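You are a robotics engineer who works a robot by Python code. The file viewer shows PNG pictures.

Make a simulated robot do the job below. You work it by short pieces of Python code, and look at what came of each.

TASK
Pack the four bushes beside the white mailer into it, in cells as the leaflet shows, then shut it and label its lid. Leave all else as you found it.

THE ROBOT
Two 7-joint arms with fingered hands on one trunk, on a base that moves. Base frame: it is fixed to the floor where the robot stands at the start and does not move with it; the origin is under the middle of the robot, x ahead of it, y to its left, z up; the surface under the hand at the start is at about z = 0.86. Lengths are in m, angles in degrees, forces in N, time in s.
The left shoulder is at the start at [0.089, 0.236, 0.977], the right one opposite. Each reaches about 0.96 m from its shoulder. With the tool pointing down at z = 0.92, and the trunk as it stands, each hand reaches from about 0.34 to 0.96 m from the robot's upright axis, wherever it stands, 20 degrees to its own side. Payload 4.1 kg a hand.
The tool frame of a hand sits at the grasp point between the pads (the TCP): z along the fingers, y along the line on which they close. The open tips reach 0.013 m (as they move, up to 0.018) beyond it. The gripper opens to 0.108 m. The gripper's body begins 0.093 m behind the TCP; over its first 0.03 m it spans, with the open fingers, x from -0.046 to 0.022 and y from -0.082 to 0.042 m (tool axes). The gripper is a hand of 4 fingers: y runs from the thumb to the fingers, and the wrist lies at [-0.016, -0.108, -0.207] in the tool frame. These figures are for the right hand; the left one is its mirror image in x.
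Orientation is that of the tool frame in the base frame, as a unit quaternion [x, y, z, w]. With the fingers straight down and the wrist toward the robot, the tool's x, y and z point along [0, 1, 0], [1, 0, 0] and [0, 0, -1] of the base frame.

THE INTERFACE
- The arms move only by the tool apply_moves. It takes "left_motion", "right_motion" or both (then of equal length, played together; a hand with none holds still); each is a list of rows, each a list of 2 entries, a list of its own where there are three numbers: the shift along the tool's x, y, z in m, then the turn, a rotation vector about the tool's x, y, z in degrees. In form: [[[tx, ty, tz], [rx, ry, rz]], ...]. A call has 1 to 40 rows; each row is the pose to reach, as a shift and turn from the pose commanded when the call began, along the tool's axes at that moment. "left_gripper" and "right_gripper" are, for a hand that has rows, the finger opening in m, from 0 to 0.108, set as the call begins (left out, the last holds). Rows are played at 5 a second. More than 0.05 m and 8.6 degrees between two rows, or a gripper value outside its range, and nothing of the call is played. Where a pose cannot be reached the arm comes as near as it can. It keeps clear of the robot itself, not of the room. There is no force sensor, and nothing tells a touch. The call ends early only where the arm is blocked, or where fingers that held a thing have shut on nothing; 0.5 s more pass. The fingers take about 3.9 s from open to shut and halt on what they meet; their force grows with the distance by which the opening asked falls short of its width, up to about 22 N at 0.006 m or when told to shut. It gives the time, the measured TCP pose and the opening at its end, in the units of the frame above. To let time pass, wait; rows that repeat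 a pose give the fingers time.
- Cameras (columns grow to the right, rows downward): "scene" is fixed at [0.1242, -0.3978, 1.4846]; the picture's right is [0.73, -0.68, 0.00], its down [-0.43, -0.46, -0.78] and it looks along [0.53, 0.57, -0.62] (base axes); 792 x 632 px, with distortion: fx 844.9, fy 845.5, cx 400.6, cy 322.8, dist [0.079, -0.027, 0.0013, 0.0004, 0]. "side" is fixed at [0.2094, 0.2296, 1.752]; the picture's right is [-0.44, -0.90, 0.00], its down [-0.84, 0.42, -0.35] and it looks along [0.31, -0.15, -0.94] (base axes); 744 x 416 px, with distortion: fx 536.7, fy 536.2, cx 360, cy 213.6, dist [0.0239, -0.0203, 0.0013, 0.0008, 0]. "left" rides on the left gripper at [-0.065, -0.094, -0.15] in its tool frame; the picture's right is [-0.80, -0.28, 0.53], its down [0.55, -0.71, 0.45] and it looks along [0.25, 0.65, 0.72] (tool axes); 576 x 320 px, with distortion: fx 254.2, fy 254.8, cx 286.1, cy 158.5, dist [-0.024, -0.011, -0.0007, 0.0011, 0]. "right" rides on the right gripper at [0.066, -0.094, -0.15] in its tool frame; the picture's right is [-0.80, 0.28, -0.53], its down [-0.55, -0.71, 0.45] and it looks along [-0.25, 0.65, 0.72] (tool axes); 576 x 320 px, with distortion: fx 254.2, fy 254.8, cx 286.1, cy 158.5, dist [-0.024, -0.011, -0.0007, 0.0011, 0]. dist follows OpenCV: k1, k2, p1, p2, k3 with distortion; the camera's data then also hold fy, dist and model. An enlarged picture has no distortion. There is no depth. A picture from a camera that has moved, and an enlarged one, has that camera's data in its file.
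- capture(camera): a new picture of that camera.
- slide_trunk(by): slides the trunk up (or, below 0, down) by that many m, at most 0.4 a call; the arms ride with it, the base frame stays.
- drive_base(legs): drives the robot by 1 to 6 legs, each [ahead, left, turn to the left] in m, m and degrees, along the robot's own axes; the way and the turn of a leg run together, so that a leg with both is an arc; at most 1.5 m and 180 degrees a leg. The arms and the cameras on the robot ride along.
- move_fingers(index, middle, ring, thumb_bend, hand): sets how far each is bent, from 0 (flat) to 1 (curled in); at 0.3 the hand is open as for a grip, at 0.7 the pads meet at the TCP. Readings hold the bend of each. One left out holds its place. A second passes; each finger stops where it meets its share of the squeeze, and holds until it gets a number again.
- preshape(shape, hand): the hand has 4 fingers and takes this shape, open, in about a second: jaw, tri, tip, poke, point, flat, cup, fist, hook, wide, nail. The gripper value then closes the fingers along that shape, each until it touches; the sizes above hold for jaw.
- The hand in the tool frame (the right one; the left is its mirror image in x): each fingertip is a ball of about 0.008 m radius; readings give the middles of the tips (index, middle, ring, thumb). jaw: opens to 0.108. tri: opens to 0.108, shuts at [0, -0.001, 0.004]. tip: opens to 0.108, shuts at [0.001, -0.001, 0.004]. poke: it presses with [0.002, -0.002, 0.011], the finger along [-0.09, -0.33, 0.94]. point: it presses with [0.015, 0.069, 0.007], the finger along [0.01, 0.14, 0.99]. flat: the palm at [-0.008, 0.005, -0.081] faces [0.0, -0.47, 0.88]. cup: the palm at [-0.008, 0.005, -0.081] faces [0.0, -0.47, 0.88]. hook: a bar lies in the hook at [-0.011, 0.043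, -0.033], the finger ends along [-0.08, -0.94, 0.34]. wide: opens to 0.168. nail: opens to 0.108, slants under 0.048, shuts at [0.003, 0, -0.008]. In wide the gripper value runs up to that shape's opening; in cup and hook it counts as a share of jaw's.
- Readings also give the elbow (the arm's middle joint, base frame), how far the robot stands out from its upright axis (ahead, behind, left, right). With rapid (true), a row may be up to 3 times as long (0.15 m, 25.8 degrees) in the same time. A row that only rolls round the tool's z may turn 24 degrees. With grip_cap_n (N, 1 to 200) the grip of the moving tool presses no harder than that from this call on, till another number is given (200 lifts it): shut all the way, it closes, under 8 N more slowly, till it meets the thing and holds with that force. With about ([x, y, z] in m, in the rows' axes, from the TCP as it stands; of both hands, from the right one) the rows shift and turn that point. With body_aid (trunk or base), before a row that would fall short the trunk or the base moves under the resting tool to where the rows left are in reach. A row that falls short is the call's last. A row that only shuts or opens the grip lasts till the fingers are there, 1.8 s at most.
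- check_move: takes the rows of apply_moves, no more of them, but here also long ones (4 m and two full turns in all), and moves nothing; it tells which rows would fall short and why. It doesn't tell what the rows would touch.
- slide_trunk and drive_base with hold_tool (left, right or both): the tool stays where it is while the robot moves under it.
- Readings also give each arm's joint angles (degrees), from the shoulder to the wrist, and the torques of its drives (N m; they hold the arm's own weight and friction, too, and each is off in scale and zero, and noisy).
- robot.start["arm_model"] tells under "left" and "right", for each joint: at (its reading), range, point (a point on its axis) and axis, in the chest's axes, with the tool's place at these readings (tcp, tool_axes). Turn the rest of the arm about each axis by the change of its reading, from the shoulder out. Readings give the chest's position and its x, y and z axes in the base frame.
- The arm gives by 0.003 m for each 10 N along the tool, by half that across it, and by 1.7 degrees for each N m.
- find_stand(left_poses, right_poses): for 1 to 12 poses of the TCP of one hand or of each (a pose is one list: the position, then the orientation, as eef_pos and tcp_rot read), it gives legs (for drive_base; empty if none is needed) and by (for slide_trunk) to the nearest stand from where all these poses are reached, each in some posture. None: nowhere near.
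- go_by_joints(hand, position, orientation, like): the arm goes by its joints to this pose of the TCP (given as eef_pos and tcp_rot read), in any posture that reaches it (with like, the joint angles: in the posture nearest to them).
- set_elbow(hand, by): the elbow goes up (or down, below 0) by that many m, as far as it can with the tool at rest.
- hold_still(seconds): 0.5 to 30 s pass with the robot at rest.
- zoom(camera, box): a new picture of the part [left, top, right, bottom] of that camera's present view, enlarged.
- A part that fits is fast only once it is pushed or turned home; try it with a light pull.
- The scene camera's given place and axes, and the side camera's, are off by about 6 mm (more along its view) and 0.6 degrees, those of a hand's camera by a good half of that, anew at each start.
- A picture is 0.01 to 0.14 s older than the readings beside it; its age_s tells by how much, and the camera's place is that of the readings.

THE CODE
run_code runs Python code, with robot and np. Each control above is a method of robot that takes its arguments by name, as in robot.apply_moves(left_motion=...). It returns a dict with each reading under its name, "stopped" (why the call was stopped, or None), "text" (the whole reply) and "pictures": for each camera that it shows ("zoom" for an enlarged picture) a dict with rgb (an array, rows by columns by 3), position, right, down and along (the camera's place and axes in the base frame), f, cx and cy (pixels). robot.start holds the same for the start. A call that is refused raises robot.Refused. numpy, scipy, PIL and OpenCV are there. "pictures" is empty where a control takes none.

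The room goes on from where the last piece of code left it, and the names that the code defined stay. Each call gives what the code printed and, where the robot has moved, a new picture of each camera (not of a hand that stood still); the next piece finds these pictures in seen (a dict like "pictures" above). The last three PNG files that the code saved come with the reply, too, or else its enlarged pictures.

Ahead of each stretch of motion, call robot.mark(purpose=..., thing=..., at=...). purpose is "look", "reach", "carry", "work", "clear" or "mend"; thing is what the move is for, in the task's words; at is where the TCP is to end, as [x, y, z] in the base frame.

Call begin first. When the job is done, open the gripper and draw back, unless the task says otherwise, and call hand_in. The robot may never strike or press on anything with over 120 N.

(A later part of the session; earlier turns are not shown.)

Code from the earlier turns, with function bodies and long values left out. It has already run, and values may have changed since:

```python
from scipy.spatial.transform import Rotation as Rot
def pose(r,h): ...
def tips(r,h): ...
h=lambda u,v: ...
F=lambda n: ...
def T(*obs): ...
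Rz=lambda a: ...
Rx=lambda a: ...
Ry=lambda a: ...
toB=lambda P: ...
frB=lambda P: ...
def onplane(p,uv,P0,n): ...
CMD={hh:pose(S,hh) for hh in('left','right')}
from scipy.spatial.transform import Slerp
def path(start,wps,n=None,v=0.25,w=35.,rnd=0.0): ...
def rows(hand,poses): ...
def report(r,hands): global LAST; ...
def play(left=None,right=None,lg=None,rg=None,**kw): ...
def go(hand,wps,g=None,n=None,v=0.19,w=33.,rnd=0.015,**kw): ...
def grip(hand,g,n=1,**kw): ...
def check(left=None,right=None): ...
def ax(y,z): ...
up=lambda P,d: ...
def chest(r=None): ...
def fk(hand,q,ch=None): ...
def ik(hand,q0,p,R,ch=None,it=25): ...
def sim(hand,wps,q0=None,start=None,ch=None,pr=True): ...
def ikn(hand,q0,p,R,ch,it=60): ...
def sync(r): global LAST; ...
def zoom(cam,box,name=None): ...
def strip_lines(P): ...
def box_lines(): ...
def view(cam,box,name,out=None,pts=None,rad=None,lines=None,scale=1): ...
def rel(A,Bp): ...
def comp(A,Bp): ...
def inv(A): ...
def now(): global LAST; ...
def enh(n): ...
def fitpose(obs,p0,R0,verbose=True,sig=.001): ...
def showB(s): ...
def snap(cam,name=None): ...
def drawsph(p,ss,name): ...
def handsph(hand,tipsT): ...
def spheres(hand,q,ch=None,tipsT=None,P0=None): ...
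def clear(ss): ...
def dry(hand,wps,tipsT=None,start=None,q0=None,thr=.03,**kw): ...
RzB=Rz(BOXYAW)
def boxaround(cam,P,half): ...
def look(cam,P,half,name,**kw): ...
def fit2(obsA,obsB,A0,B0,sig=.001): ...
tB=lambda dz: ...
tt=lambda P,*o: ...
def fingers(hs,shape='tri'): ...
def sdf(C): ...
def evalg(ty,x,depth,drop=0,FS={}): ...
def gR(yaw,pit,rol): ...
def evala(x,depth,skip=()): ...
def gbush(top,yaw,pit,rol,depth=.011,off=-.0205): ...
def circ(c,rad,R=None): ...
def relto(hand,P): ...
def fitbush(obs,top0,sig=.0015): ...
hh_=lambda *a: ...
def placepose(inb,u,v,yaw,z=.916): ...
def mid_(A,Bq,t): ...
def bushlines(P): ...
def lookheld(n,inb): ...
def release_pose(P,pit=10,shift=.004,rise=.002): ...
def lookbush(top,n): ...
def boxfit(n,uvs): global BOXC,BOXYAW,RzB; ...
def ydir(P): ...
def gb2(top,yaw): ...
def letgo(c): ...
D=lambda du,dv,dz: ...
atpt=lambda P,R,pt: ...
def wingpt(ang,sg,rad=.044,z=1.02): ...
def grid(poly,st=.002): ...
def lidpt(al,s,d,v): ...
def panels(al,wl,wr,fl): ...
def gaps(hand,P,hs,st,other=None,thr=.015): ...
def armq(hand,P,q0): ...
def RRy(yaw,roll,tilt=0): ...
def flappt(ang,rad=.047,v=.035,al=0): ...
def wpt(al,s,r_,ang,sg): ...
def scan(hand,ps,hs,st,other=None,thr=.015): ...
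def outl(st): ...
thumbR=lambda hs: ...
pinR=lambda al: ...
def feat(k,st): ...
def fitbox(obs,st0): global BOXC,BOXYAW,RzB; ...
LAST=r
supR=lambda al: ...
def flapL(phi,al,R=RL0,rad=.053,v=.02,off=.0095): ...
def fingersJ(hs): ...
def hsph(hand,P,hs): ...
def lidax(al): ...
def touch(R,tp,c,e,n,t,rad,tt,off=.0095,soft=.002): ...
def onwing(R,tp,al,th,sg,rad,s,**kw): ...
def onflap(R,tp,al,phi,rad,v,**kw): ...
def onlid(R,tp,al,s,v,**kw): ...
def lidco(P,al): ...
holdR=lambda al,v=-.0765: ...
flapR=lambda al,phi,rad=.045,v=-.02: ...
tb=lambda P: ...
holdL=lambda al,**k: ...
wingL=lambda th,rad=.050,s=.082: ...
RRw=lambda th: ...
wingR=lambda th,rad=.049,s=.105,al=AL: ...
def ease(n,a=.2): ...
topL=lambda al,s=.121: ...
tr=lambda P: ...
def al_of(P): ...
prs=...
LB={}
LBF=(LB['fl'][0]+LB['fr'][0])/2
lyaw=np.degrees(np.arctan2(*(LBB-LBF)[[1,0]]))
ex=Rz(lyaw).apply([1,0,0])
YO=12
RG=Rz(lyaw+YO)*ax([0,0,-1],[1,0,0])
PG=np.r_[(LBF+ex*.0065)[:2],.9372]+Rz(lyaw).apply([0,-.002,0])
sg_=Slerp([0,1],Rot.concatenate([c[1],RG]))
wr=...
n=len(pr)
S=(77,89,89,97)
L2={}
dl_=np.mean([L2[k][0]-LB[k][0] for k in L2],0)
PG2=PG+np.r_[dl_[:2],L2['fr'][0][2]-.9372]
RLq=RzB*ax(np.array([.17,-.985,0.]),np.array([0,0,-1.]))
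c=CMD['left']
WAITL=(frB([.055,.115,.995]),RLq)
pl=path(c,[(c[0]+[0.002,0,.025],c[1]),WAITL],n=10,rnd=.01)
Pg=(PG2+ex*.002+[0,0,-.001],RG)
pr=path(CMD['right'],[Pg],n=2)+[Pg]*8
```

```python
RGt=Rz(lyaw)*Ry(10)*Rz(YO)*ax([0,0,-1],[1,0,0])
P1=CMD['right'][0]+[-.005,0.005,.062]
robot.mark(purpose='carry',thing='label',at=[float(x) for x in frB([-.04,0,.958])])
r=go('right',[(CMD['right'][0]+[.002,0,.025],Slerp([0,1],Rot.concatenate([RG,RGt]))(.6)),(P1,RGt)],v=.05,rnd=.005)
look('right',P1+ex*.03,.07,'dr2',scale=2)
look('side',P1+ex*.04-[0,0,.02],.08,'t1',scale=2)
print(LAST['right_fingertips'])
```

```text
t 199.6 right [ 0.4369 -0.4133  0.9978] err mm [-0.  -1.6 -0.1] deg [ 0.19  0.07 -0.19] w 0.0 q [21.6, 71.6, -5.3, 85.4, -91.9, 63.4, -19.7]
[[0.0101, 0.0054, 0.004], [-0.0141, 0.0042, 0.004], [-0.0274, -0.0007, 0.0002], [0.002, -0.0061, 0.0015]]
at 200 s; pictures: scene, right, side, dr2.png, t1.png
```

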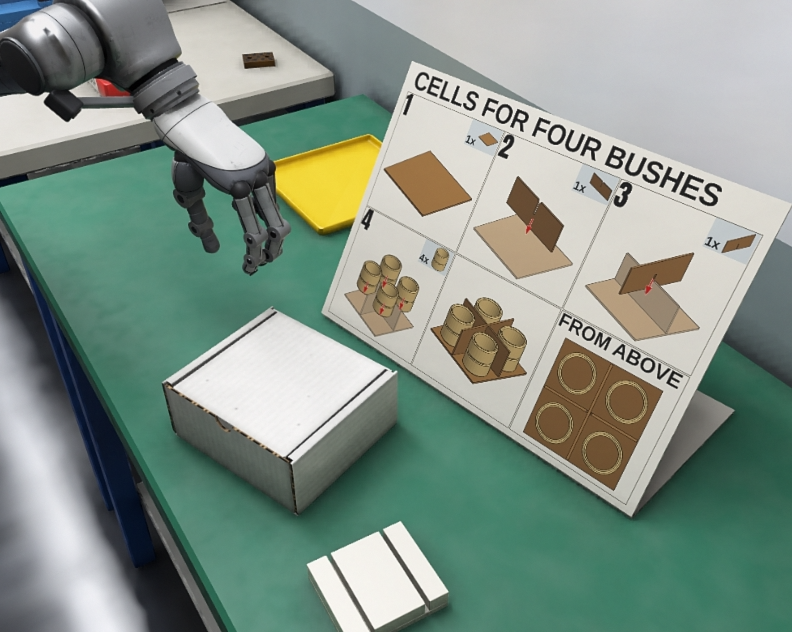

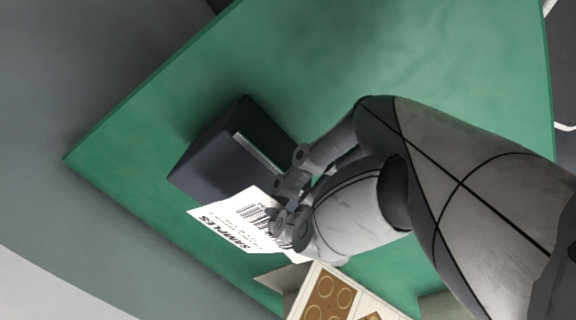

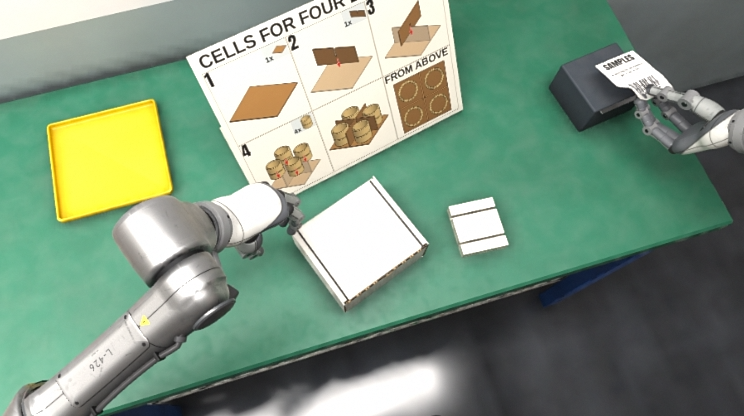

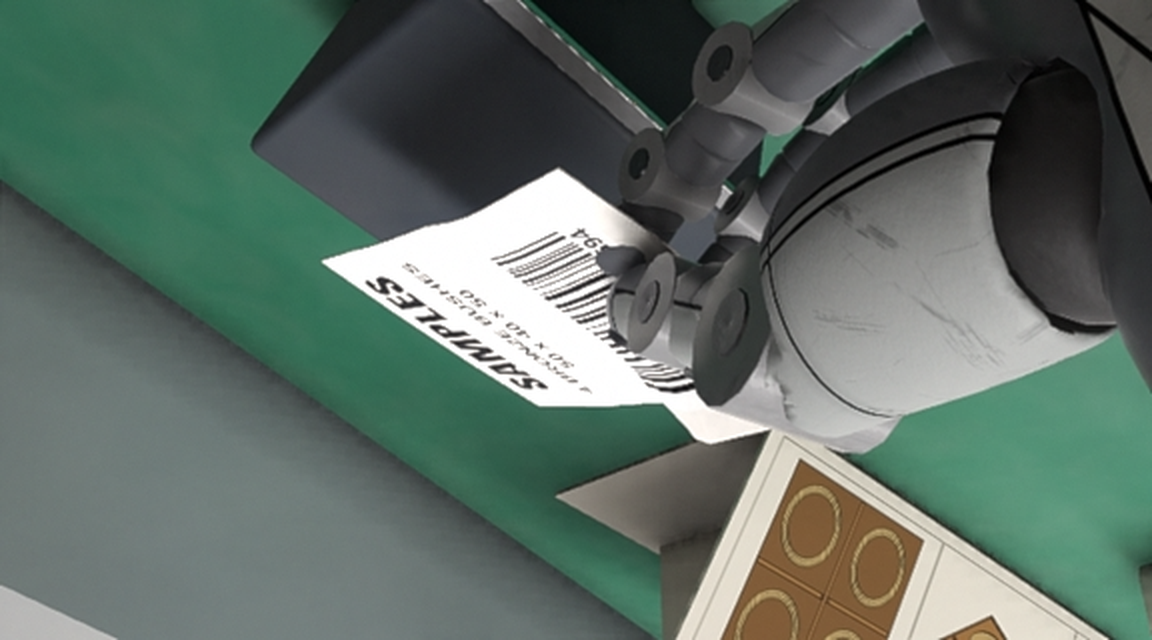

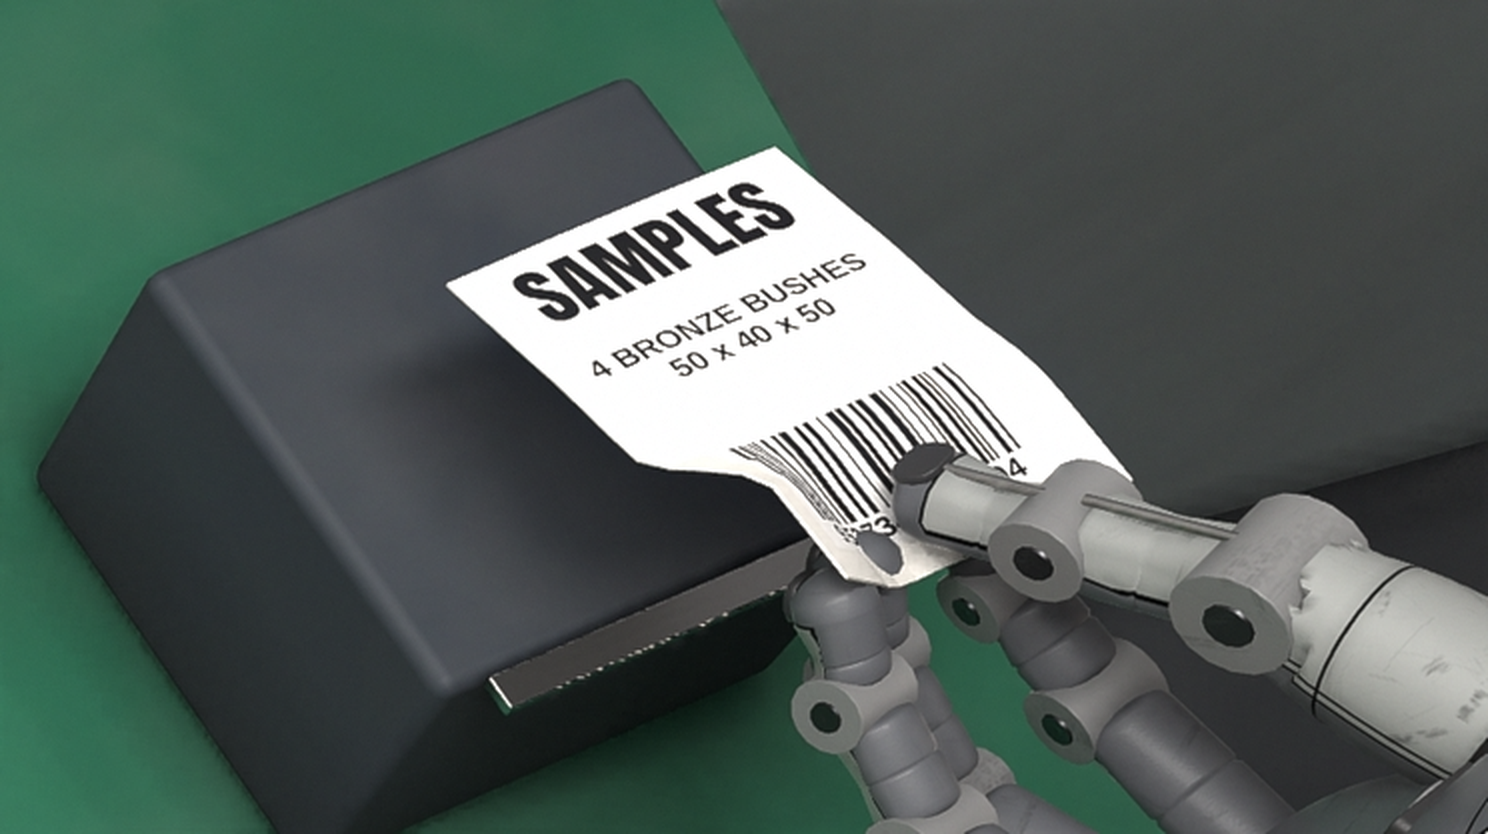

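```python
Pr=pose(LAST,'right');LT={}
for k,(a,b) in {'br':((776,146),(321,262)),'bl':((445,284),(539,406)),'fr':((1135,480),(559,168)),'ml':((636,461),(663,403)),'mr':((975,318),(462,219))}.items():
    p,e=T(('t1',h(*a)),('dr2',h(*b)));LT[k]=Pr[1].inv().apply(p-Pr[0]);print(k,p,e,LT[k])
look('side',frB([0,0,.93]),.115,'t2',scale=2)
```

```text
br [ 0.526  -0.4525  0.9833] [0.0011 0.0011] [ 0.055  -0.0016  0.0816]
bl [ 0.5289 -0.3763  0.9827] [0.0012 0.0012] [-0.0193 -0.0009  0.0984]
fr [ 0.4282 -0.4497  1.0028] [0.0014 0.0014] [ 0.034  -0.0037 -0.0159]
ml [ 0.4756 -0.3752  0.9961] [0.0019 0.0019] [-0.0305 -0.0048  0.0447]
mr [ 0.4694 -0.4482  0.9957] [0.0022 0.0022] [ 0.0402 -0.0039  0.0254]
at 200 s; pictures: t2.png
```

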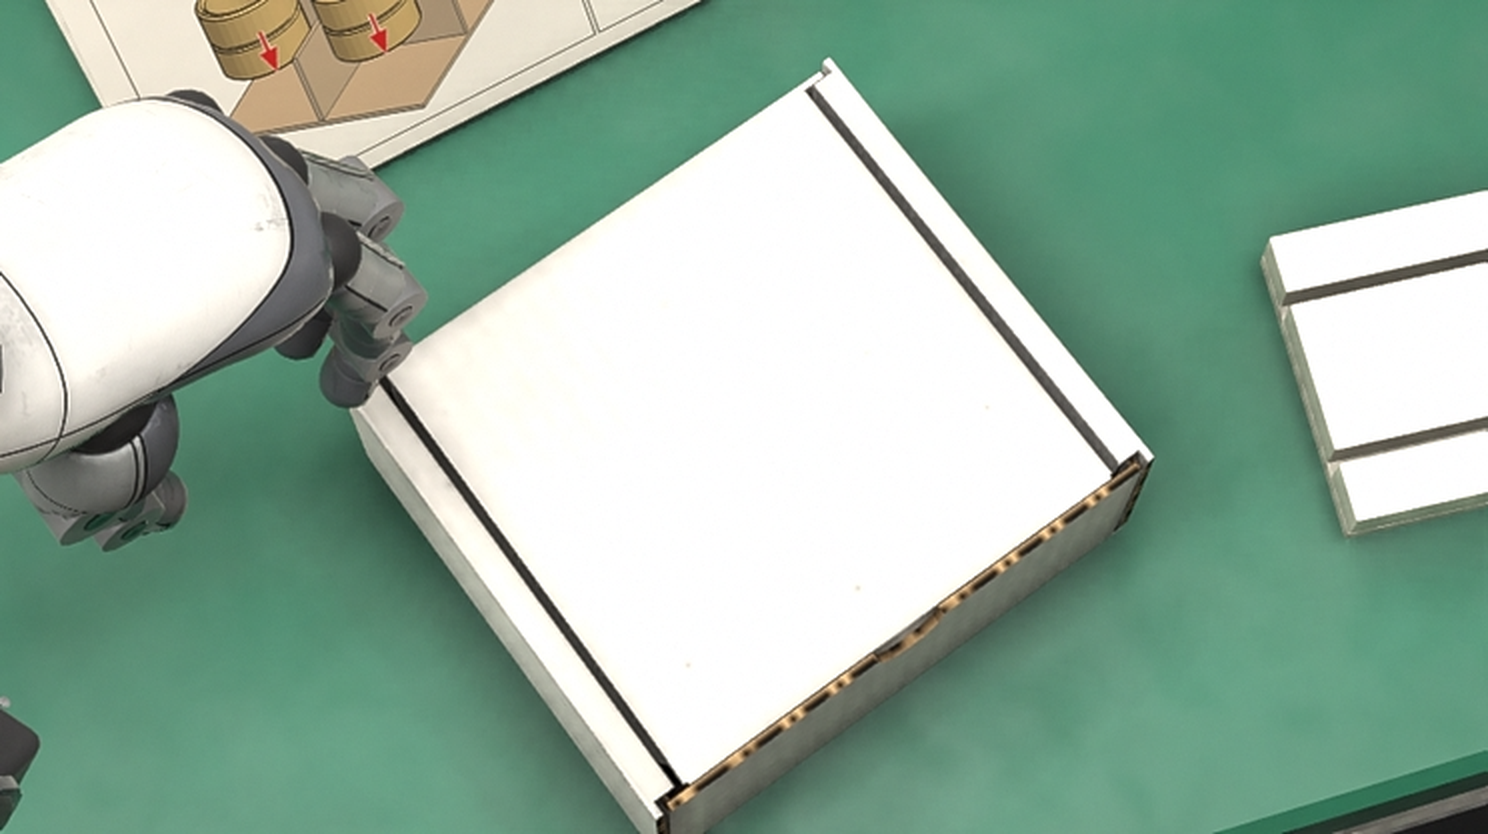

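```python
obs=[('t2',h(828,58),'BR'),('t2',h(1154,459),'FR'),('t2',h(646,808),'FL'),('s1',h(741,277),'BL'),('s1',h(1379,606),'BR'),('s1',h(842,1078),'FR'),('s1',h(186,662),'FL')]
fitbox(obs,np.array([91,89,89,89.]))
FE=(LT['br']+LT['bl'])/2;yo=np.degrees(np.arctan2((LT['bl']-LT['br'])[2],-(LT['bl']-LT['br'])[0]));print(FE,yo)
RP=RzB*Ry(15)*Rz(yo)*ax([0,0,-1],[1,0,0])
PLACE=atpt(np.array([.052,0,.9338]),RP,FE);print(toB(PLACE[0]),gaps('right',PLACE,.006,(91,89,89,89),other=hsph('left',CMD['left'],.028),thr=.03))
c=CMD['right'];s_=Slerp([0,1],Rot.concatenate([c[1],RP]))
wr=[(np.array([.415,-.25,1.008]),s_(.35)),(PLACE[0]+[0,-.04,.04],RP),(PLACE[0]+[0,0,.010],RP)]
print([ (clear([(P[0]+P[1].apply(LT[k]),.001) for k in('bl','br')])['leaflet'][0]).round(3) for P in path(c,wr,n=10)])
dry('right',wr)
robot.mark(purpose='carry',thing='label',at=[float(x) for x in PLACE[0]])
r=go('right',wr,v=.17,rnd=.02)
tgt=[frB(np.array([[.052,.038,.9336],[.052,-.038,.9336],[-.048,-.038,.932],[-.048,.038,.932]]))]
look('scene',frB([0.0,0,.94]),.09,'s1',scale=2,lines=tgt)
look('side',frB([0,0,.94]),.10,'t1',scale=2,lines=tgt)
look('left',frB([0,0,.94]),.09,'a1',scale=2,lines=tgt)
print(LAST['right_fingertips'])
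```

```text
box [0.4464 0.1152 0.    ] 9.47 lid,wL,wR,flap [91. 89. 89. 89.] res [1.2 1.1 2.4 0.6 0.6 1.4 1.8]
[ 0.0179 -0.0013  0.09  ] 12.685662432345914
[-0.0369 -0.0023  0.9563] {'lid': (9.0, 'idx0'), 'flap': (9.4, 'idx8'), 'wallF': (8.4, 'idx9')}
[np.float64(0.214), np.float64(0.182), np.float64(0.156), np.float64(0.151), np.float64(0.147), np.float64(0.143), np.float64(0.139), np.float64(0.135), np.float64(0.123), np.float64(0.117)]
right q [  55.   33.  -42.  123. -132.   91.   45.] ikerr 0.0002 elbow [ 0.19 -0.25  0.99] {'wallF': (0.0123, 'sph', 20, 'row', 39)}
t 205.1 right [0.4107 0.1064 0.9681] err mm [ 0.3 -0.4  1.8] deg [ 0.02  0.07 -0.06] w 0.0 q [54.9, 33.2, -41.6, 123.4, -132.1, 91.7, 46.1]
[[0.0091, 0.0045, 0.0045], [-0.0126, 0.0047, 0.0026], [-0.0269, 0.0005, 0.0004], [0.0009, -0.0058, 0.0018]]
at 205 s; pictures: scene, right, side, s1.png, t1.png, a1.png
```

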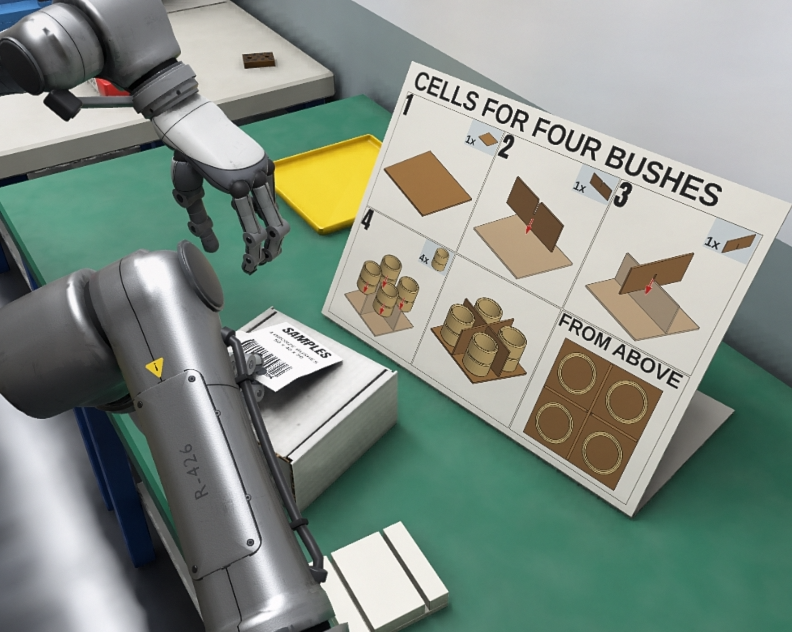

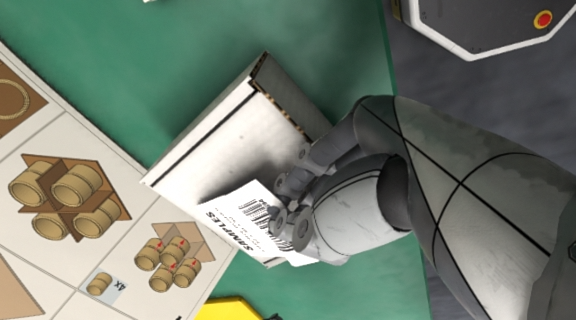

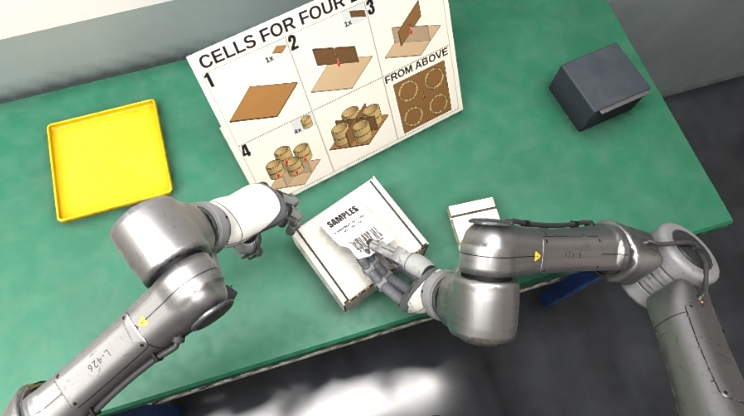

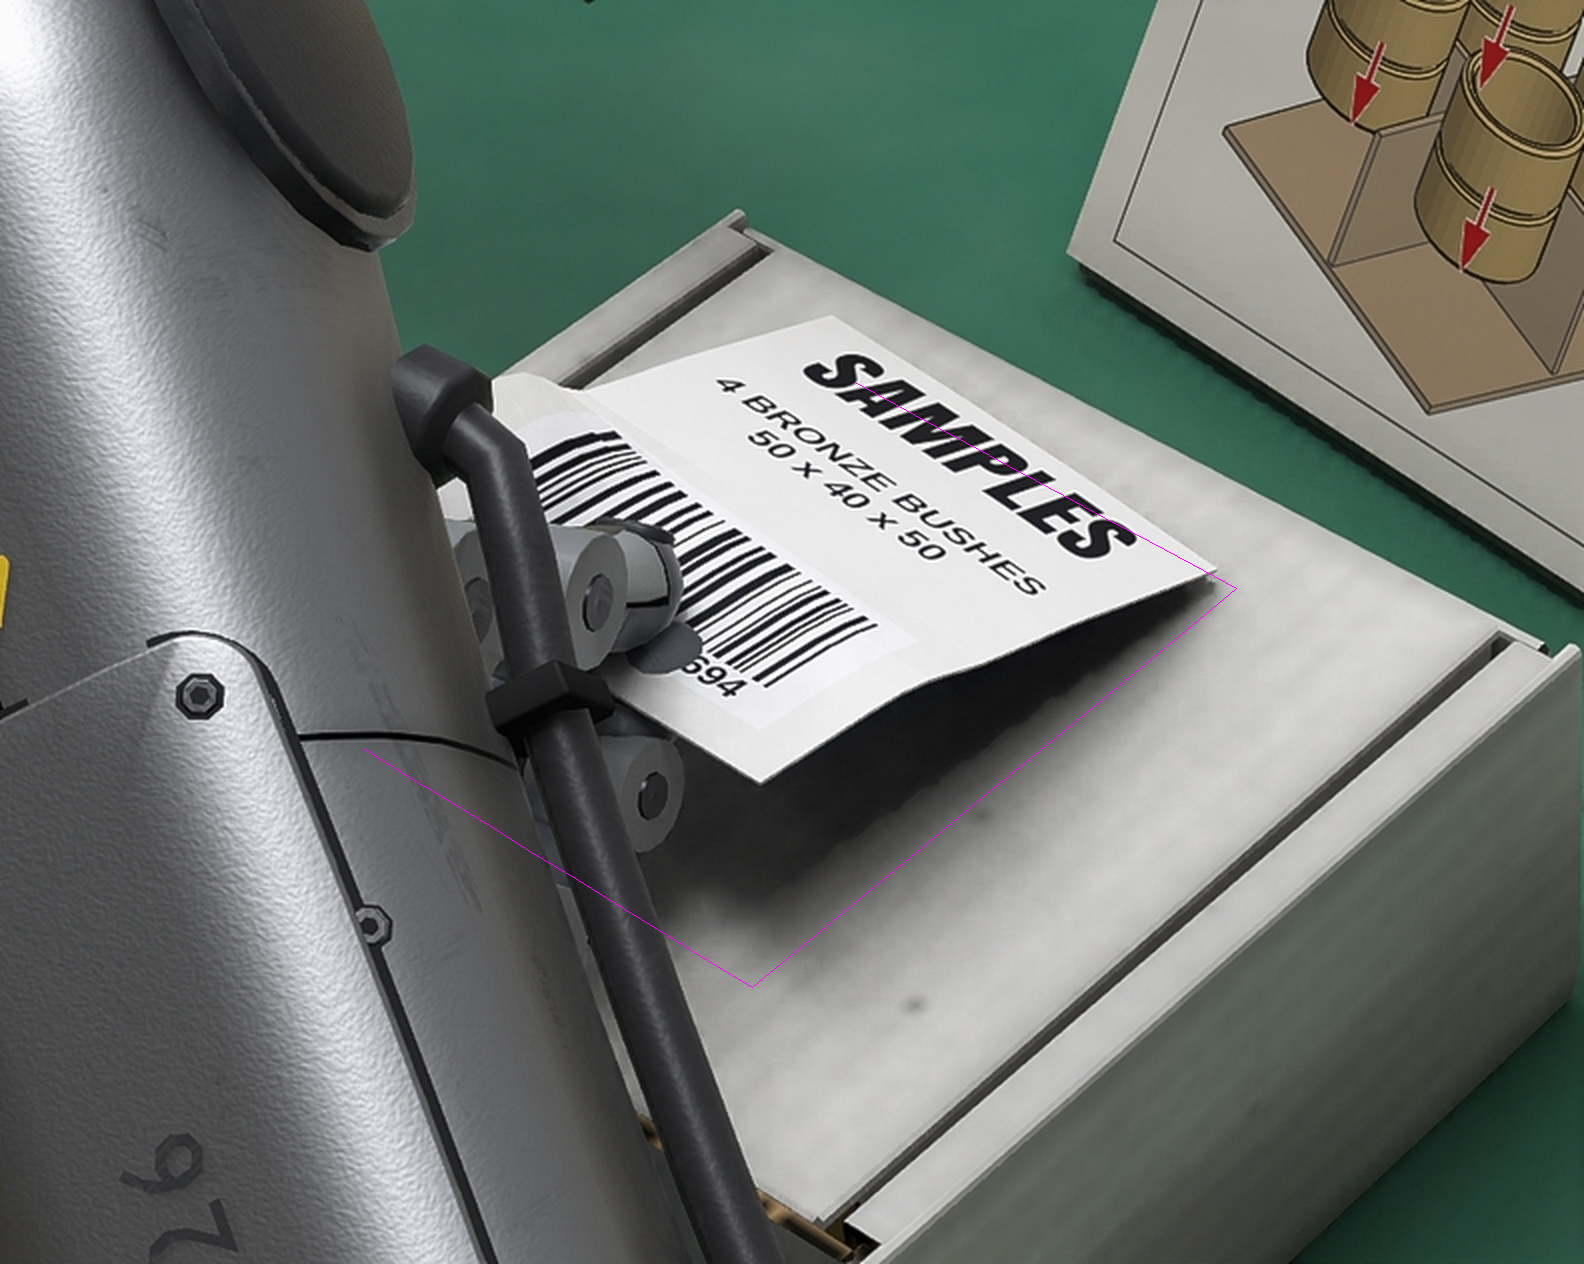

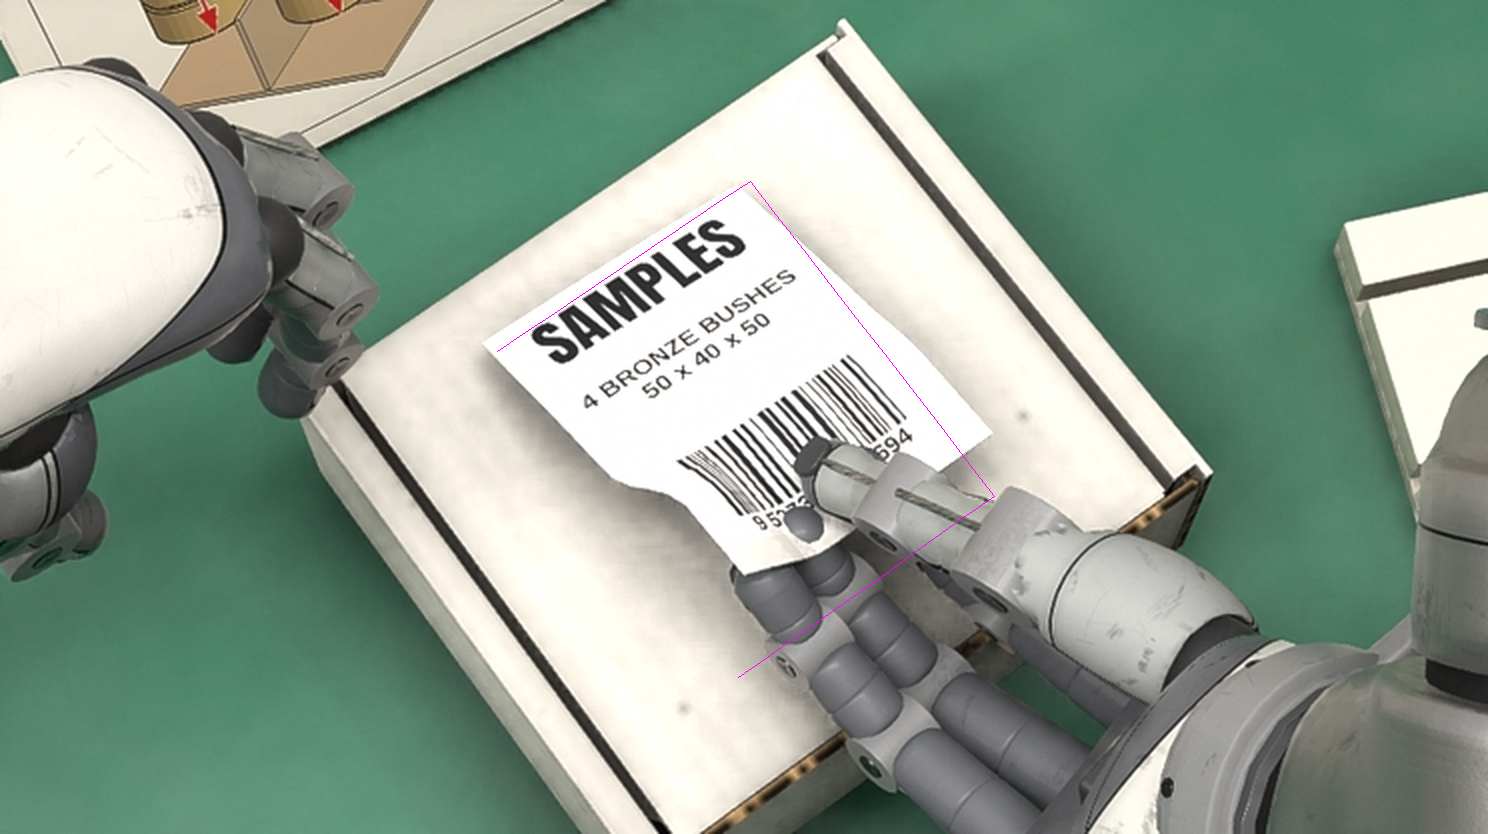

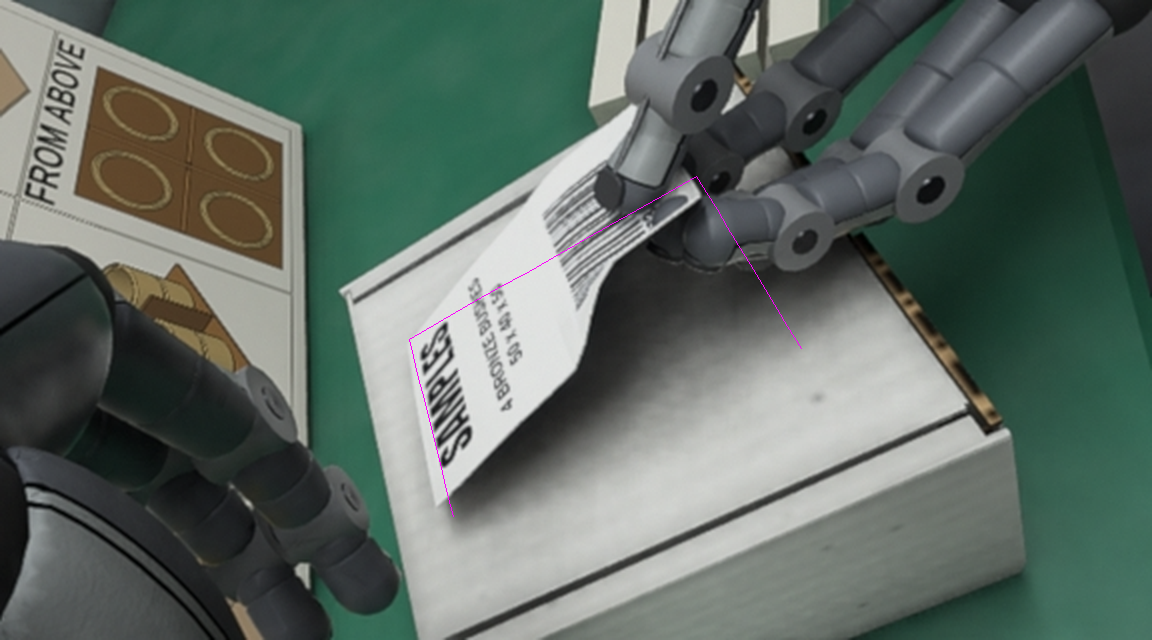

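```python
pressL=lambda u,dz=0.,v=0.:(frB([u,v,.9427+(u-.033)*.021+dz]),RLq)
pl=path(CMD['left'],[pressL(.036,.035,.012),pressL(.034,.012),pressL(.034)],v=.09,rnd=.008);n=len(pl)
Pd=(PLACE[0]+[0,0,.0035],RP)
pr=path(CMD['right'],[Pd],n=5)+[Pd]*(n-5)
scan('left',pl,.028,(91,89,89,89),other=hsph('right',Pd,.006),thr=.06)
robot.mark(purpose='work',thing='label',at=[float(x) for x in pl[-1][0]])
r=play(left=pl,right=pr)
look('scene',frB([0.0,0,.94]),.09,'s1',scale=2,lines=tgt)
look('right',frB([0,0,.94]),.07,'t1',scale=2)
look('left',frB([0,0,.94]),.07,'a1',scale=2)
print(toB(tips(LAST,'left')),LAST['left_joint torques'],LAST['right_fingertips'])
```

```text
left 12 {'lid': (-2.6, 'mid0', 11), 'wL': (33.7, 'thumb2', 11), 'wallB': (15.5, 'mid0', 11), 'wallL': (37.6, 'thumb3', 11), 'other': (49.1, 'idx0', 9), 'wR': (34.2, 'idx0', 11), 'wallR': (38.4, 'idx1', 11)}
t 208.0 left [0.4793 0.1221 0.9451] err mm [-0.7  1.3  2.4] deg [ 0.26 -0.19  0.11] w 0.0388 q [57.6, 43.1, -46.2, 116.6, 66.3, -74.2, 16.9]
t 208.0 right [0.4108 0.1061 0.9613] err mm [ 0.4 -0.7  1.5] deg [-0.16 -0.03 -0.22] w 0.0 q [54.3, 33.1, -42.2, 123.3, -132.8, 91.1, 46.0]
[[ 0.0298 -0.0278  0.9408]
 [ 0.048  -0.0239  0.9413]
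 [ 0.0584  0.014   1.0058]
 [ 0.0306  0.0292  0.9423]] [17.08, 5.57, 8.3, 0.94, -0.79, 0.16, 0.1] [[0.0055, 0.0051, 0.0038], [-0.0102, 0.0031, 0.003], [-0.0269, 0.0005, 0.0004], [0.002, -0.0064, 0.0019]]
at 208 s; pictures: scene, right, left, side, s1.png, t1.png, a1.png
```

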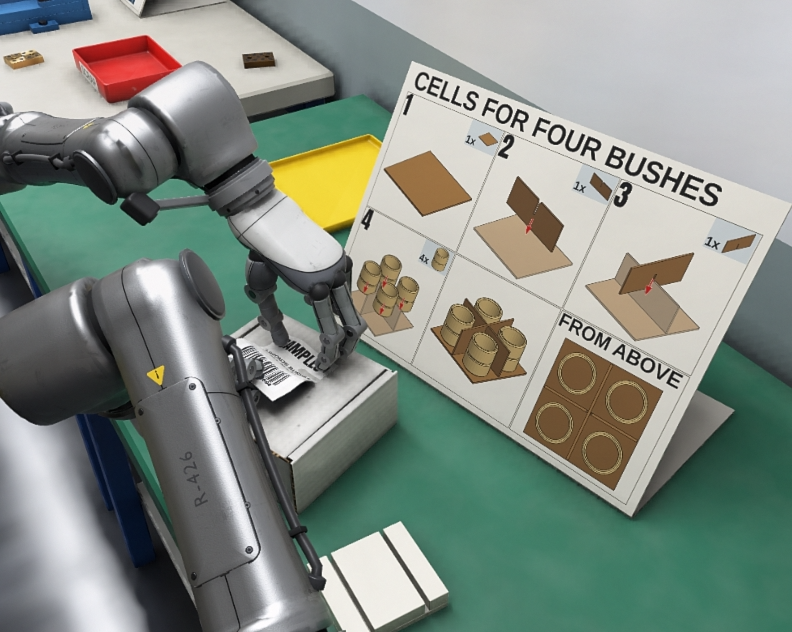

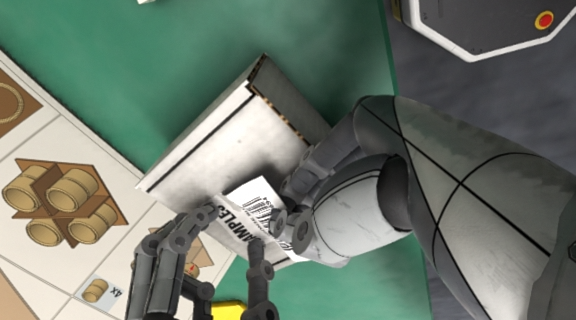

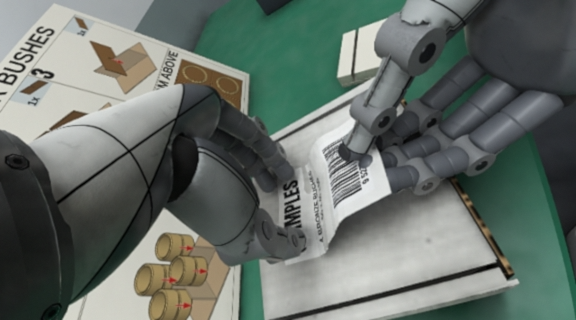

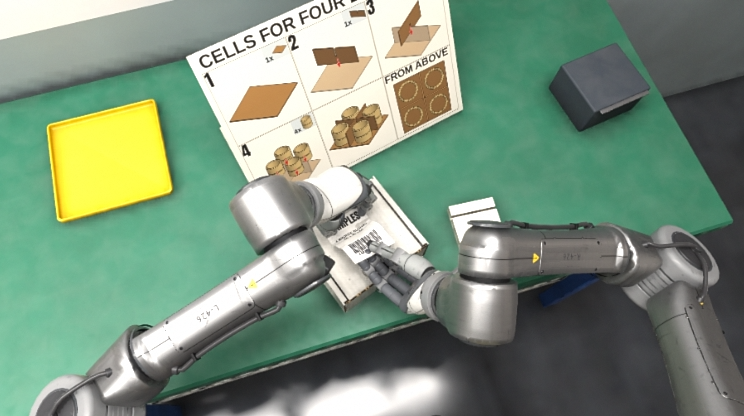

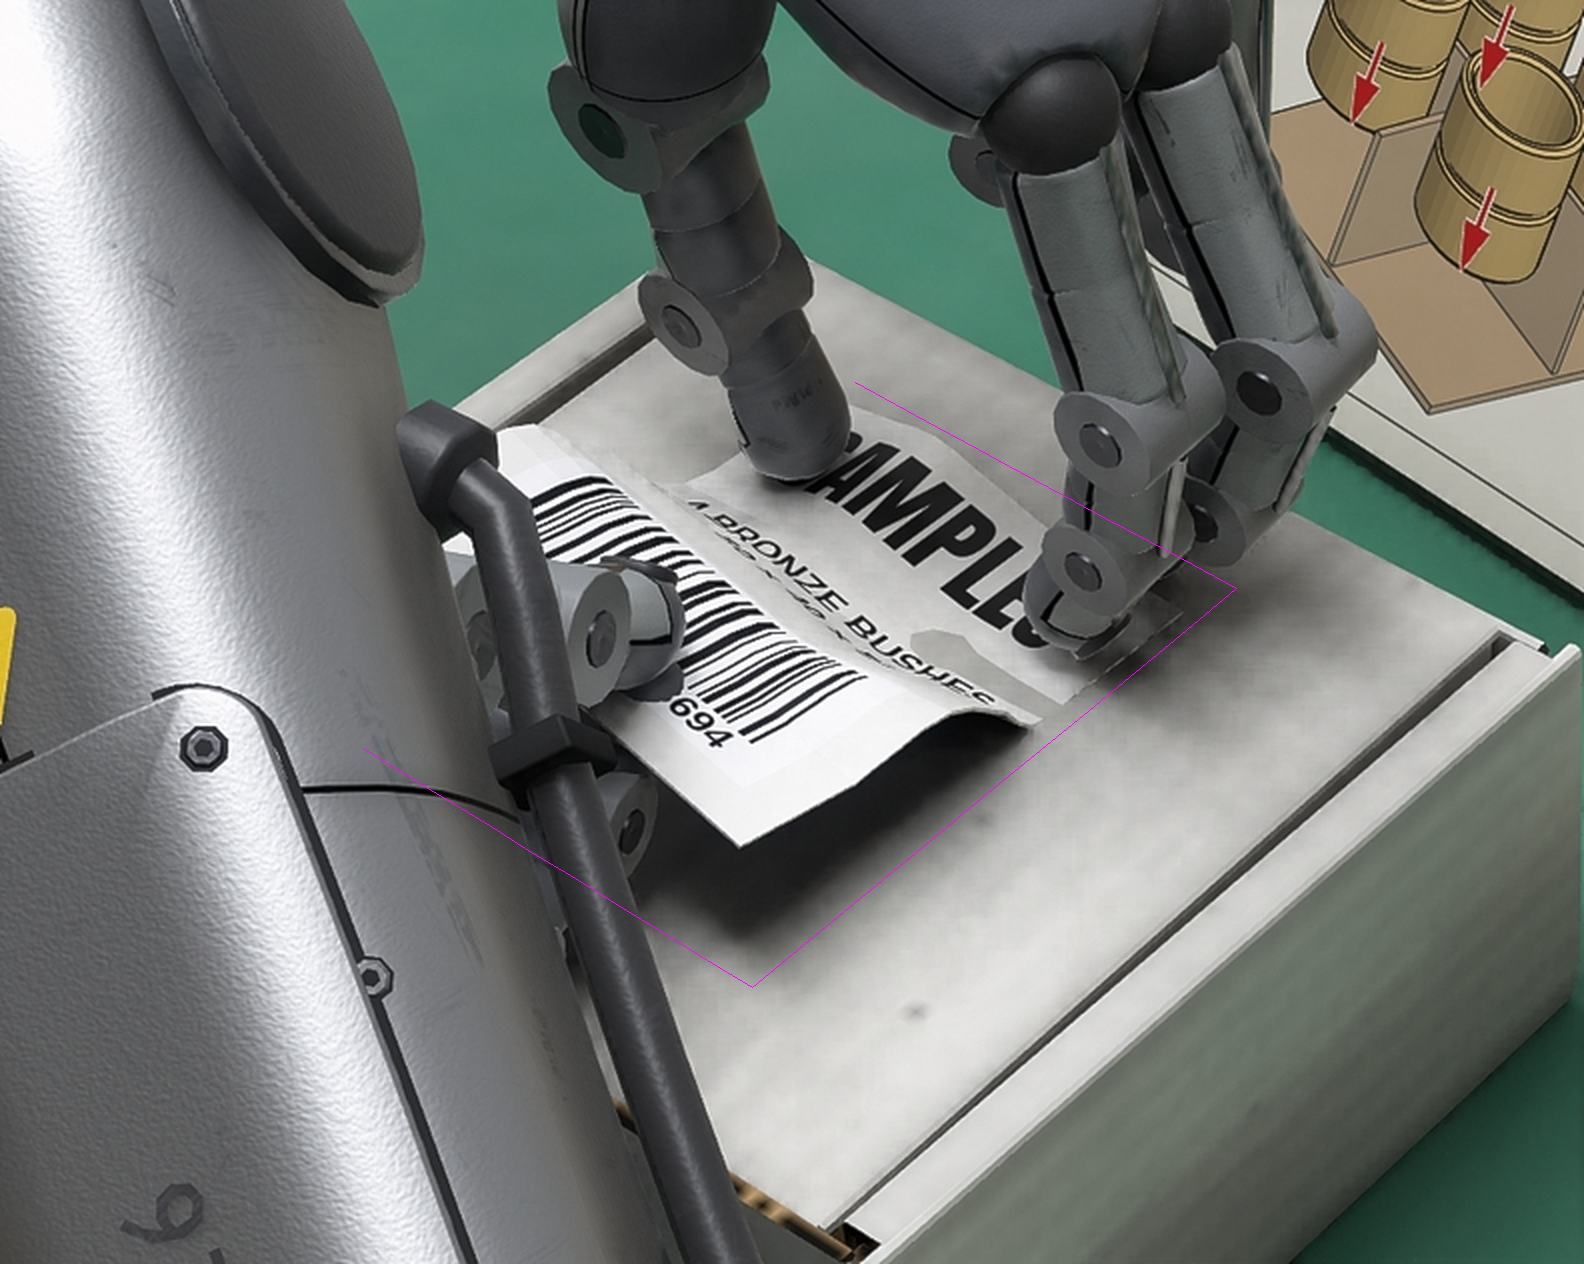

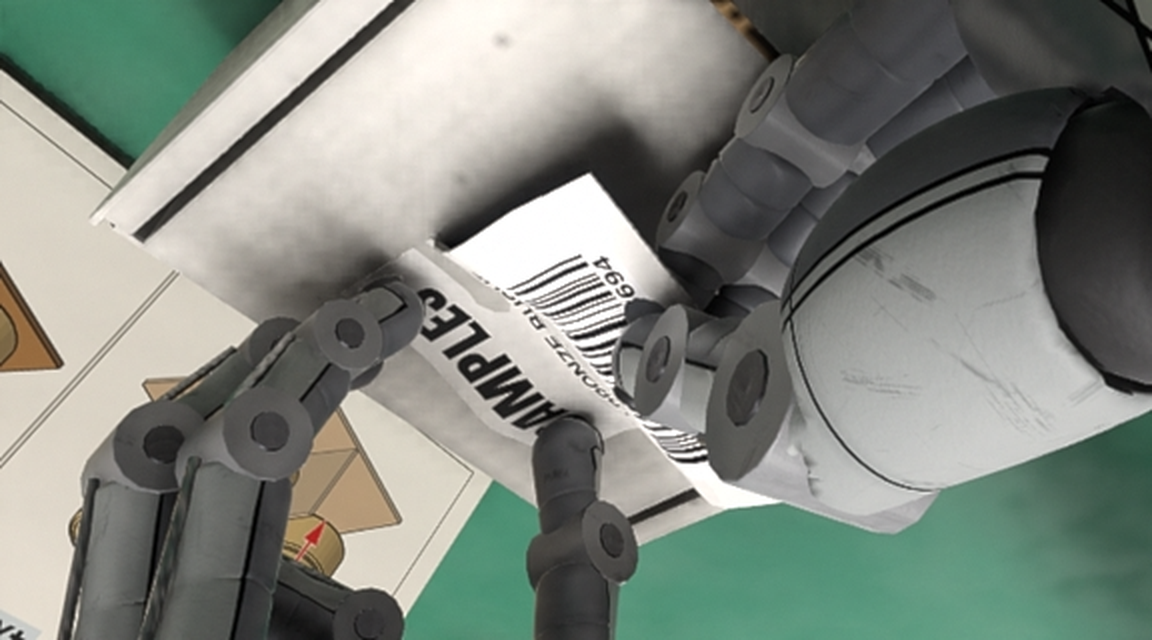

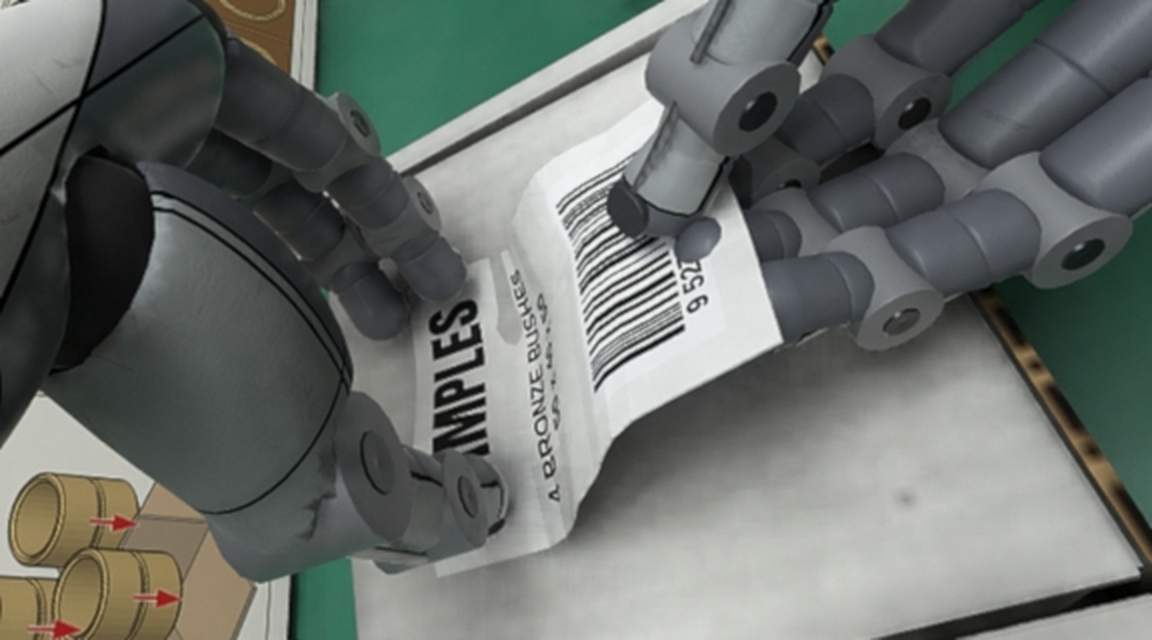

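```python
c=CMD['right'];Pe=c[0]+RzB.apply([-.036,-.006,.006])
pr=[c]+path(c,[(Pe,RP)],n=6)
robot.mark(purpose='clear',thing='label',at=[float(x) for x in Pe])
r=play(right=pr,rg=.013)
look('scene',frB([0.0,0,.94]),.09,'s1',scale=2,lines=tgt)
look('right',frB([0,0,.94]),.07,'t1',scale=2)
look('left',frB([0,0,.94]),.07,'a1',scale=2)
print(toB(tips(LAST,'left')),toB(tips(LAST,'right')))
```

```text
t 211.4 right [0.3764 0.0944 0.9662] err mm [ 0.5 -0.5  0.4] deg [-0.02  0.01  0.01] w 0.0115 q [53.0, 35.3, -41.1, 129.9, -131.7, 94.0, 49.1]
[[ 0.0302 -0.0292  0.9398]
 [ 0.0484 -0.0253  0.9403]
 [ 0.0587  0.0128  1.0046]
 [ 0.0311  0.0277  0.9411]] [[-0.0707 -0.0162  0.9514]
 [-0.0744  0.0016  0.9527]
 [-0.0808  0.0173  0.9538]
 [-0.0661 -0.0079  0.9795]]
at 211 s; pictures: scene, right, side, s1.png, t1.png, a1.png
```

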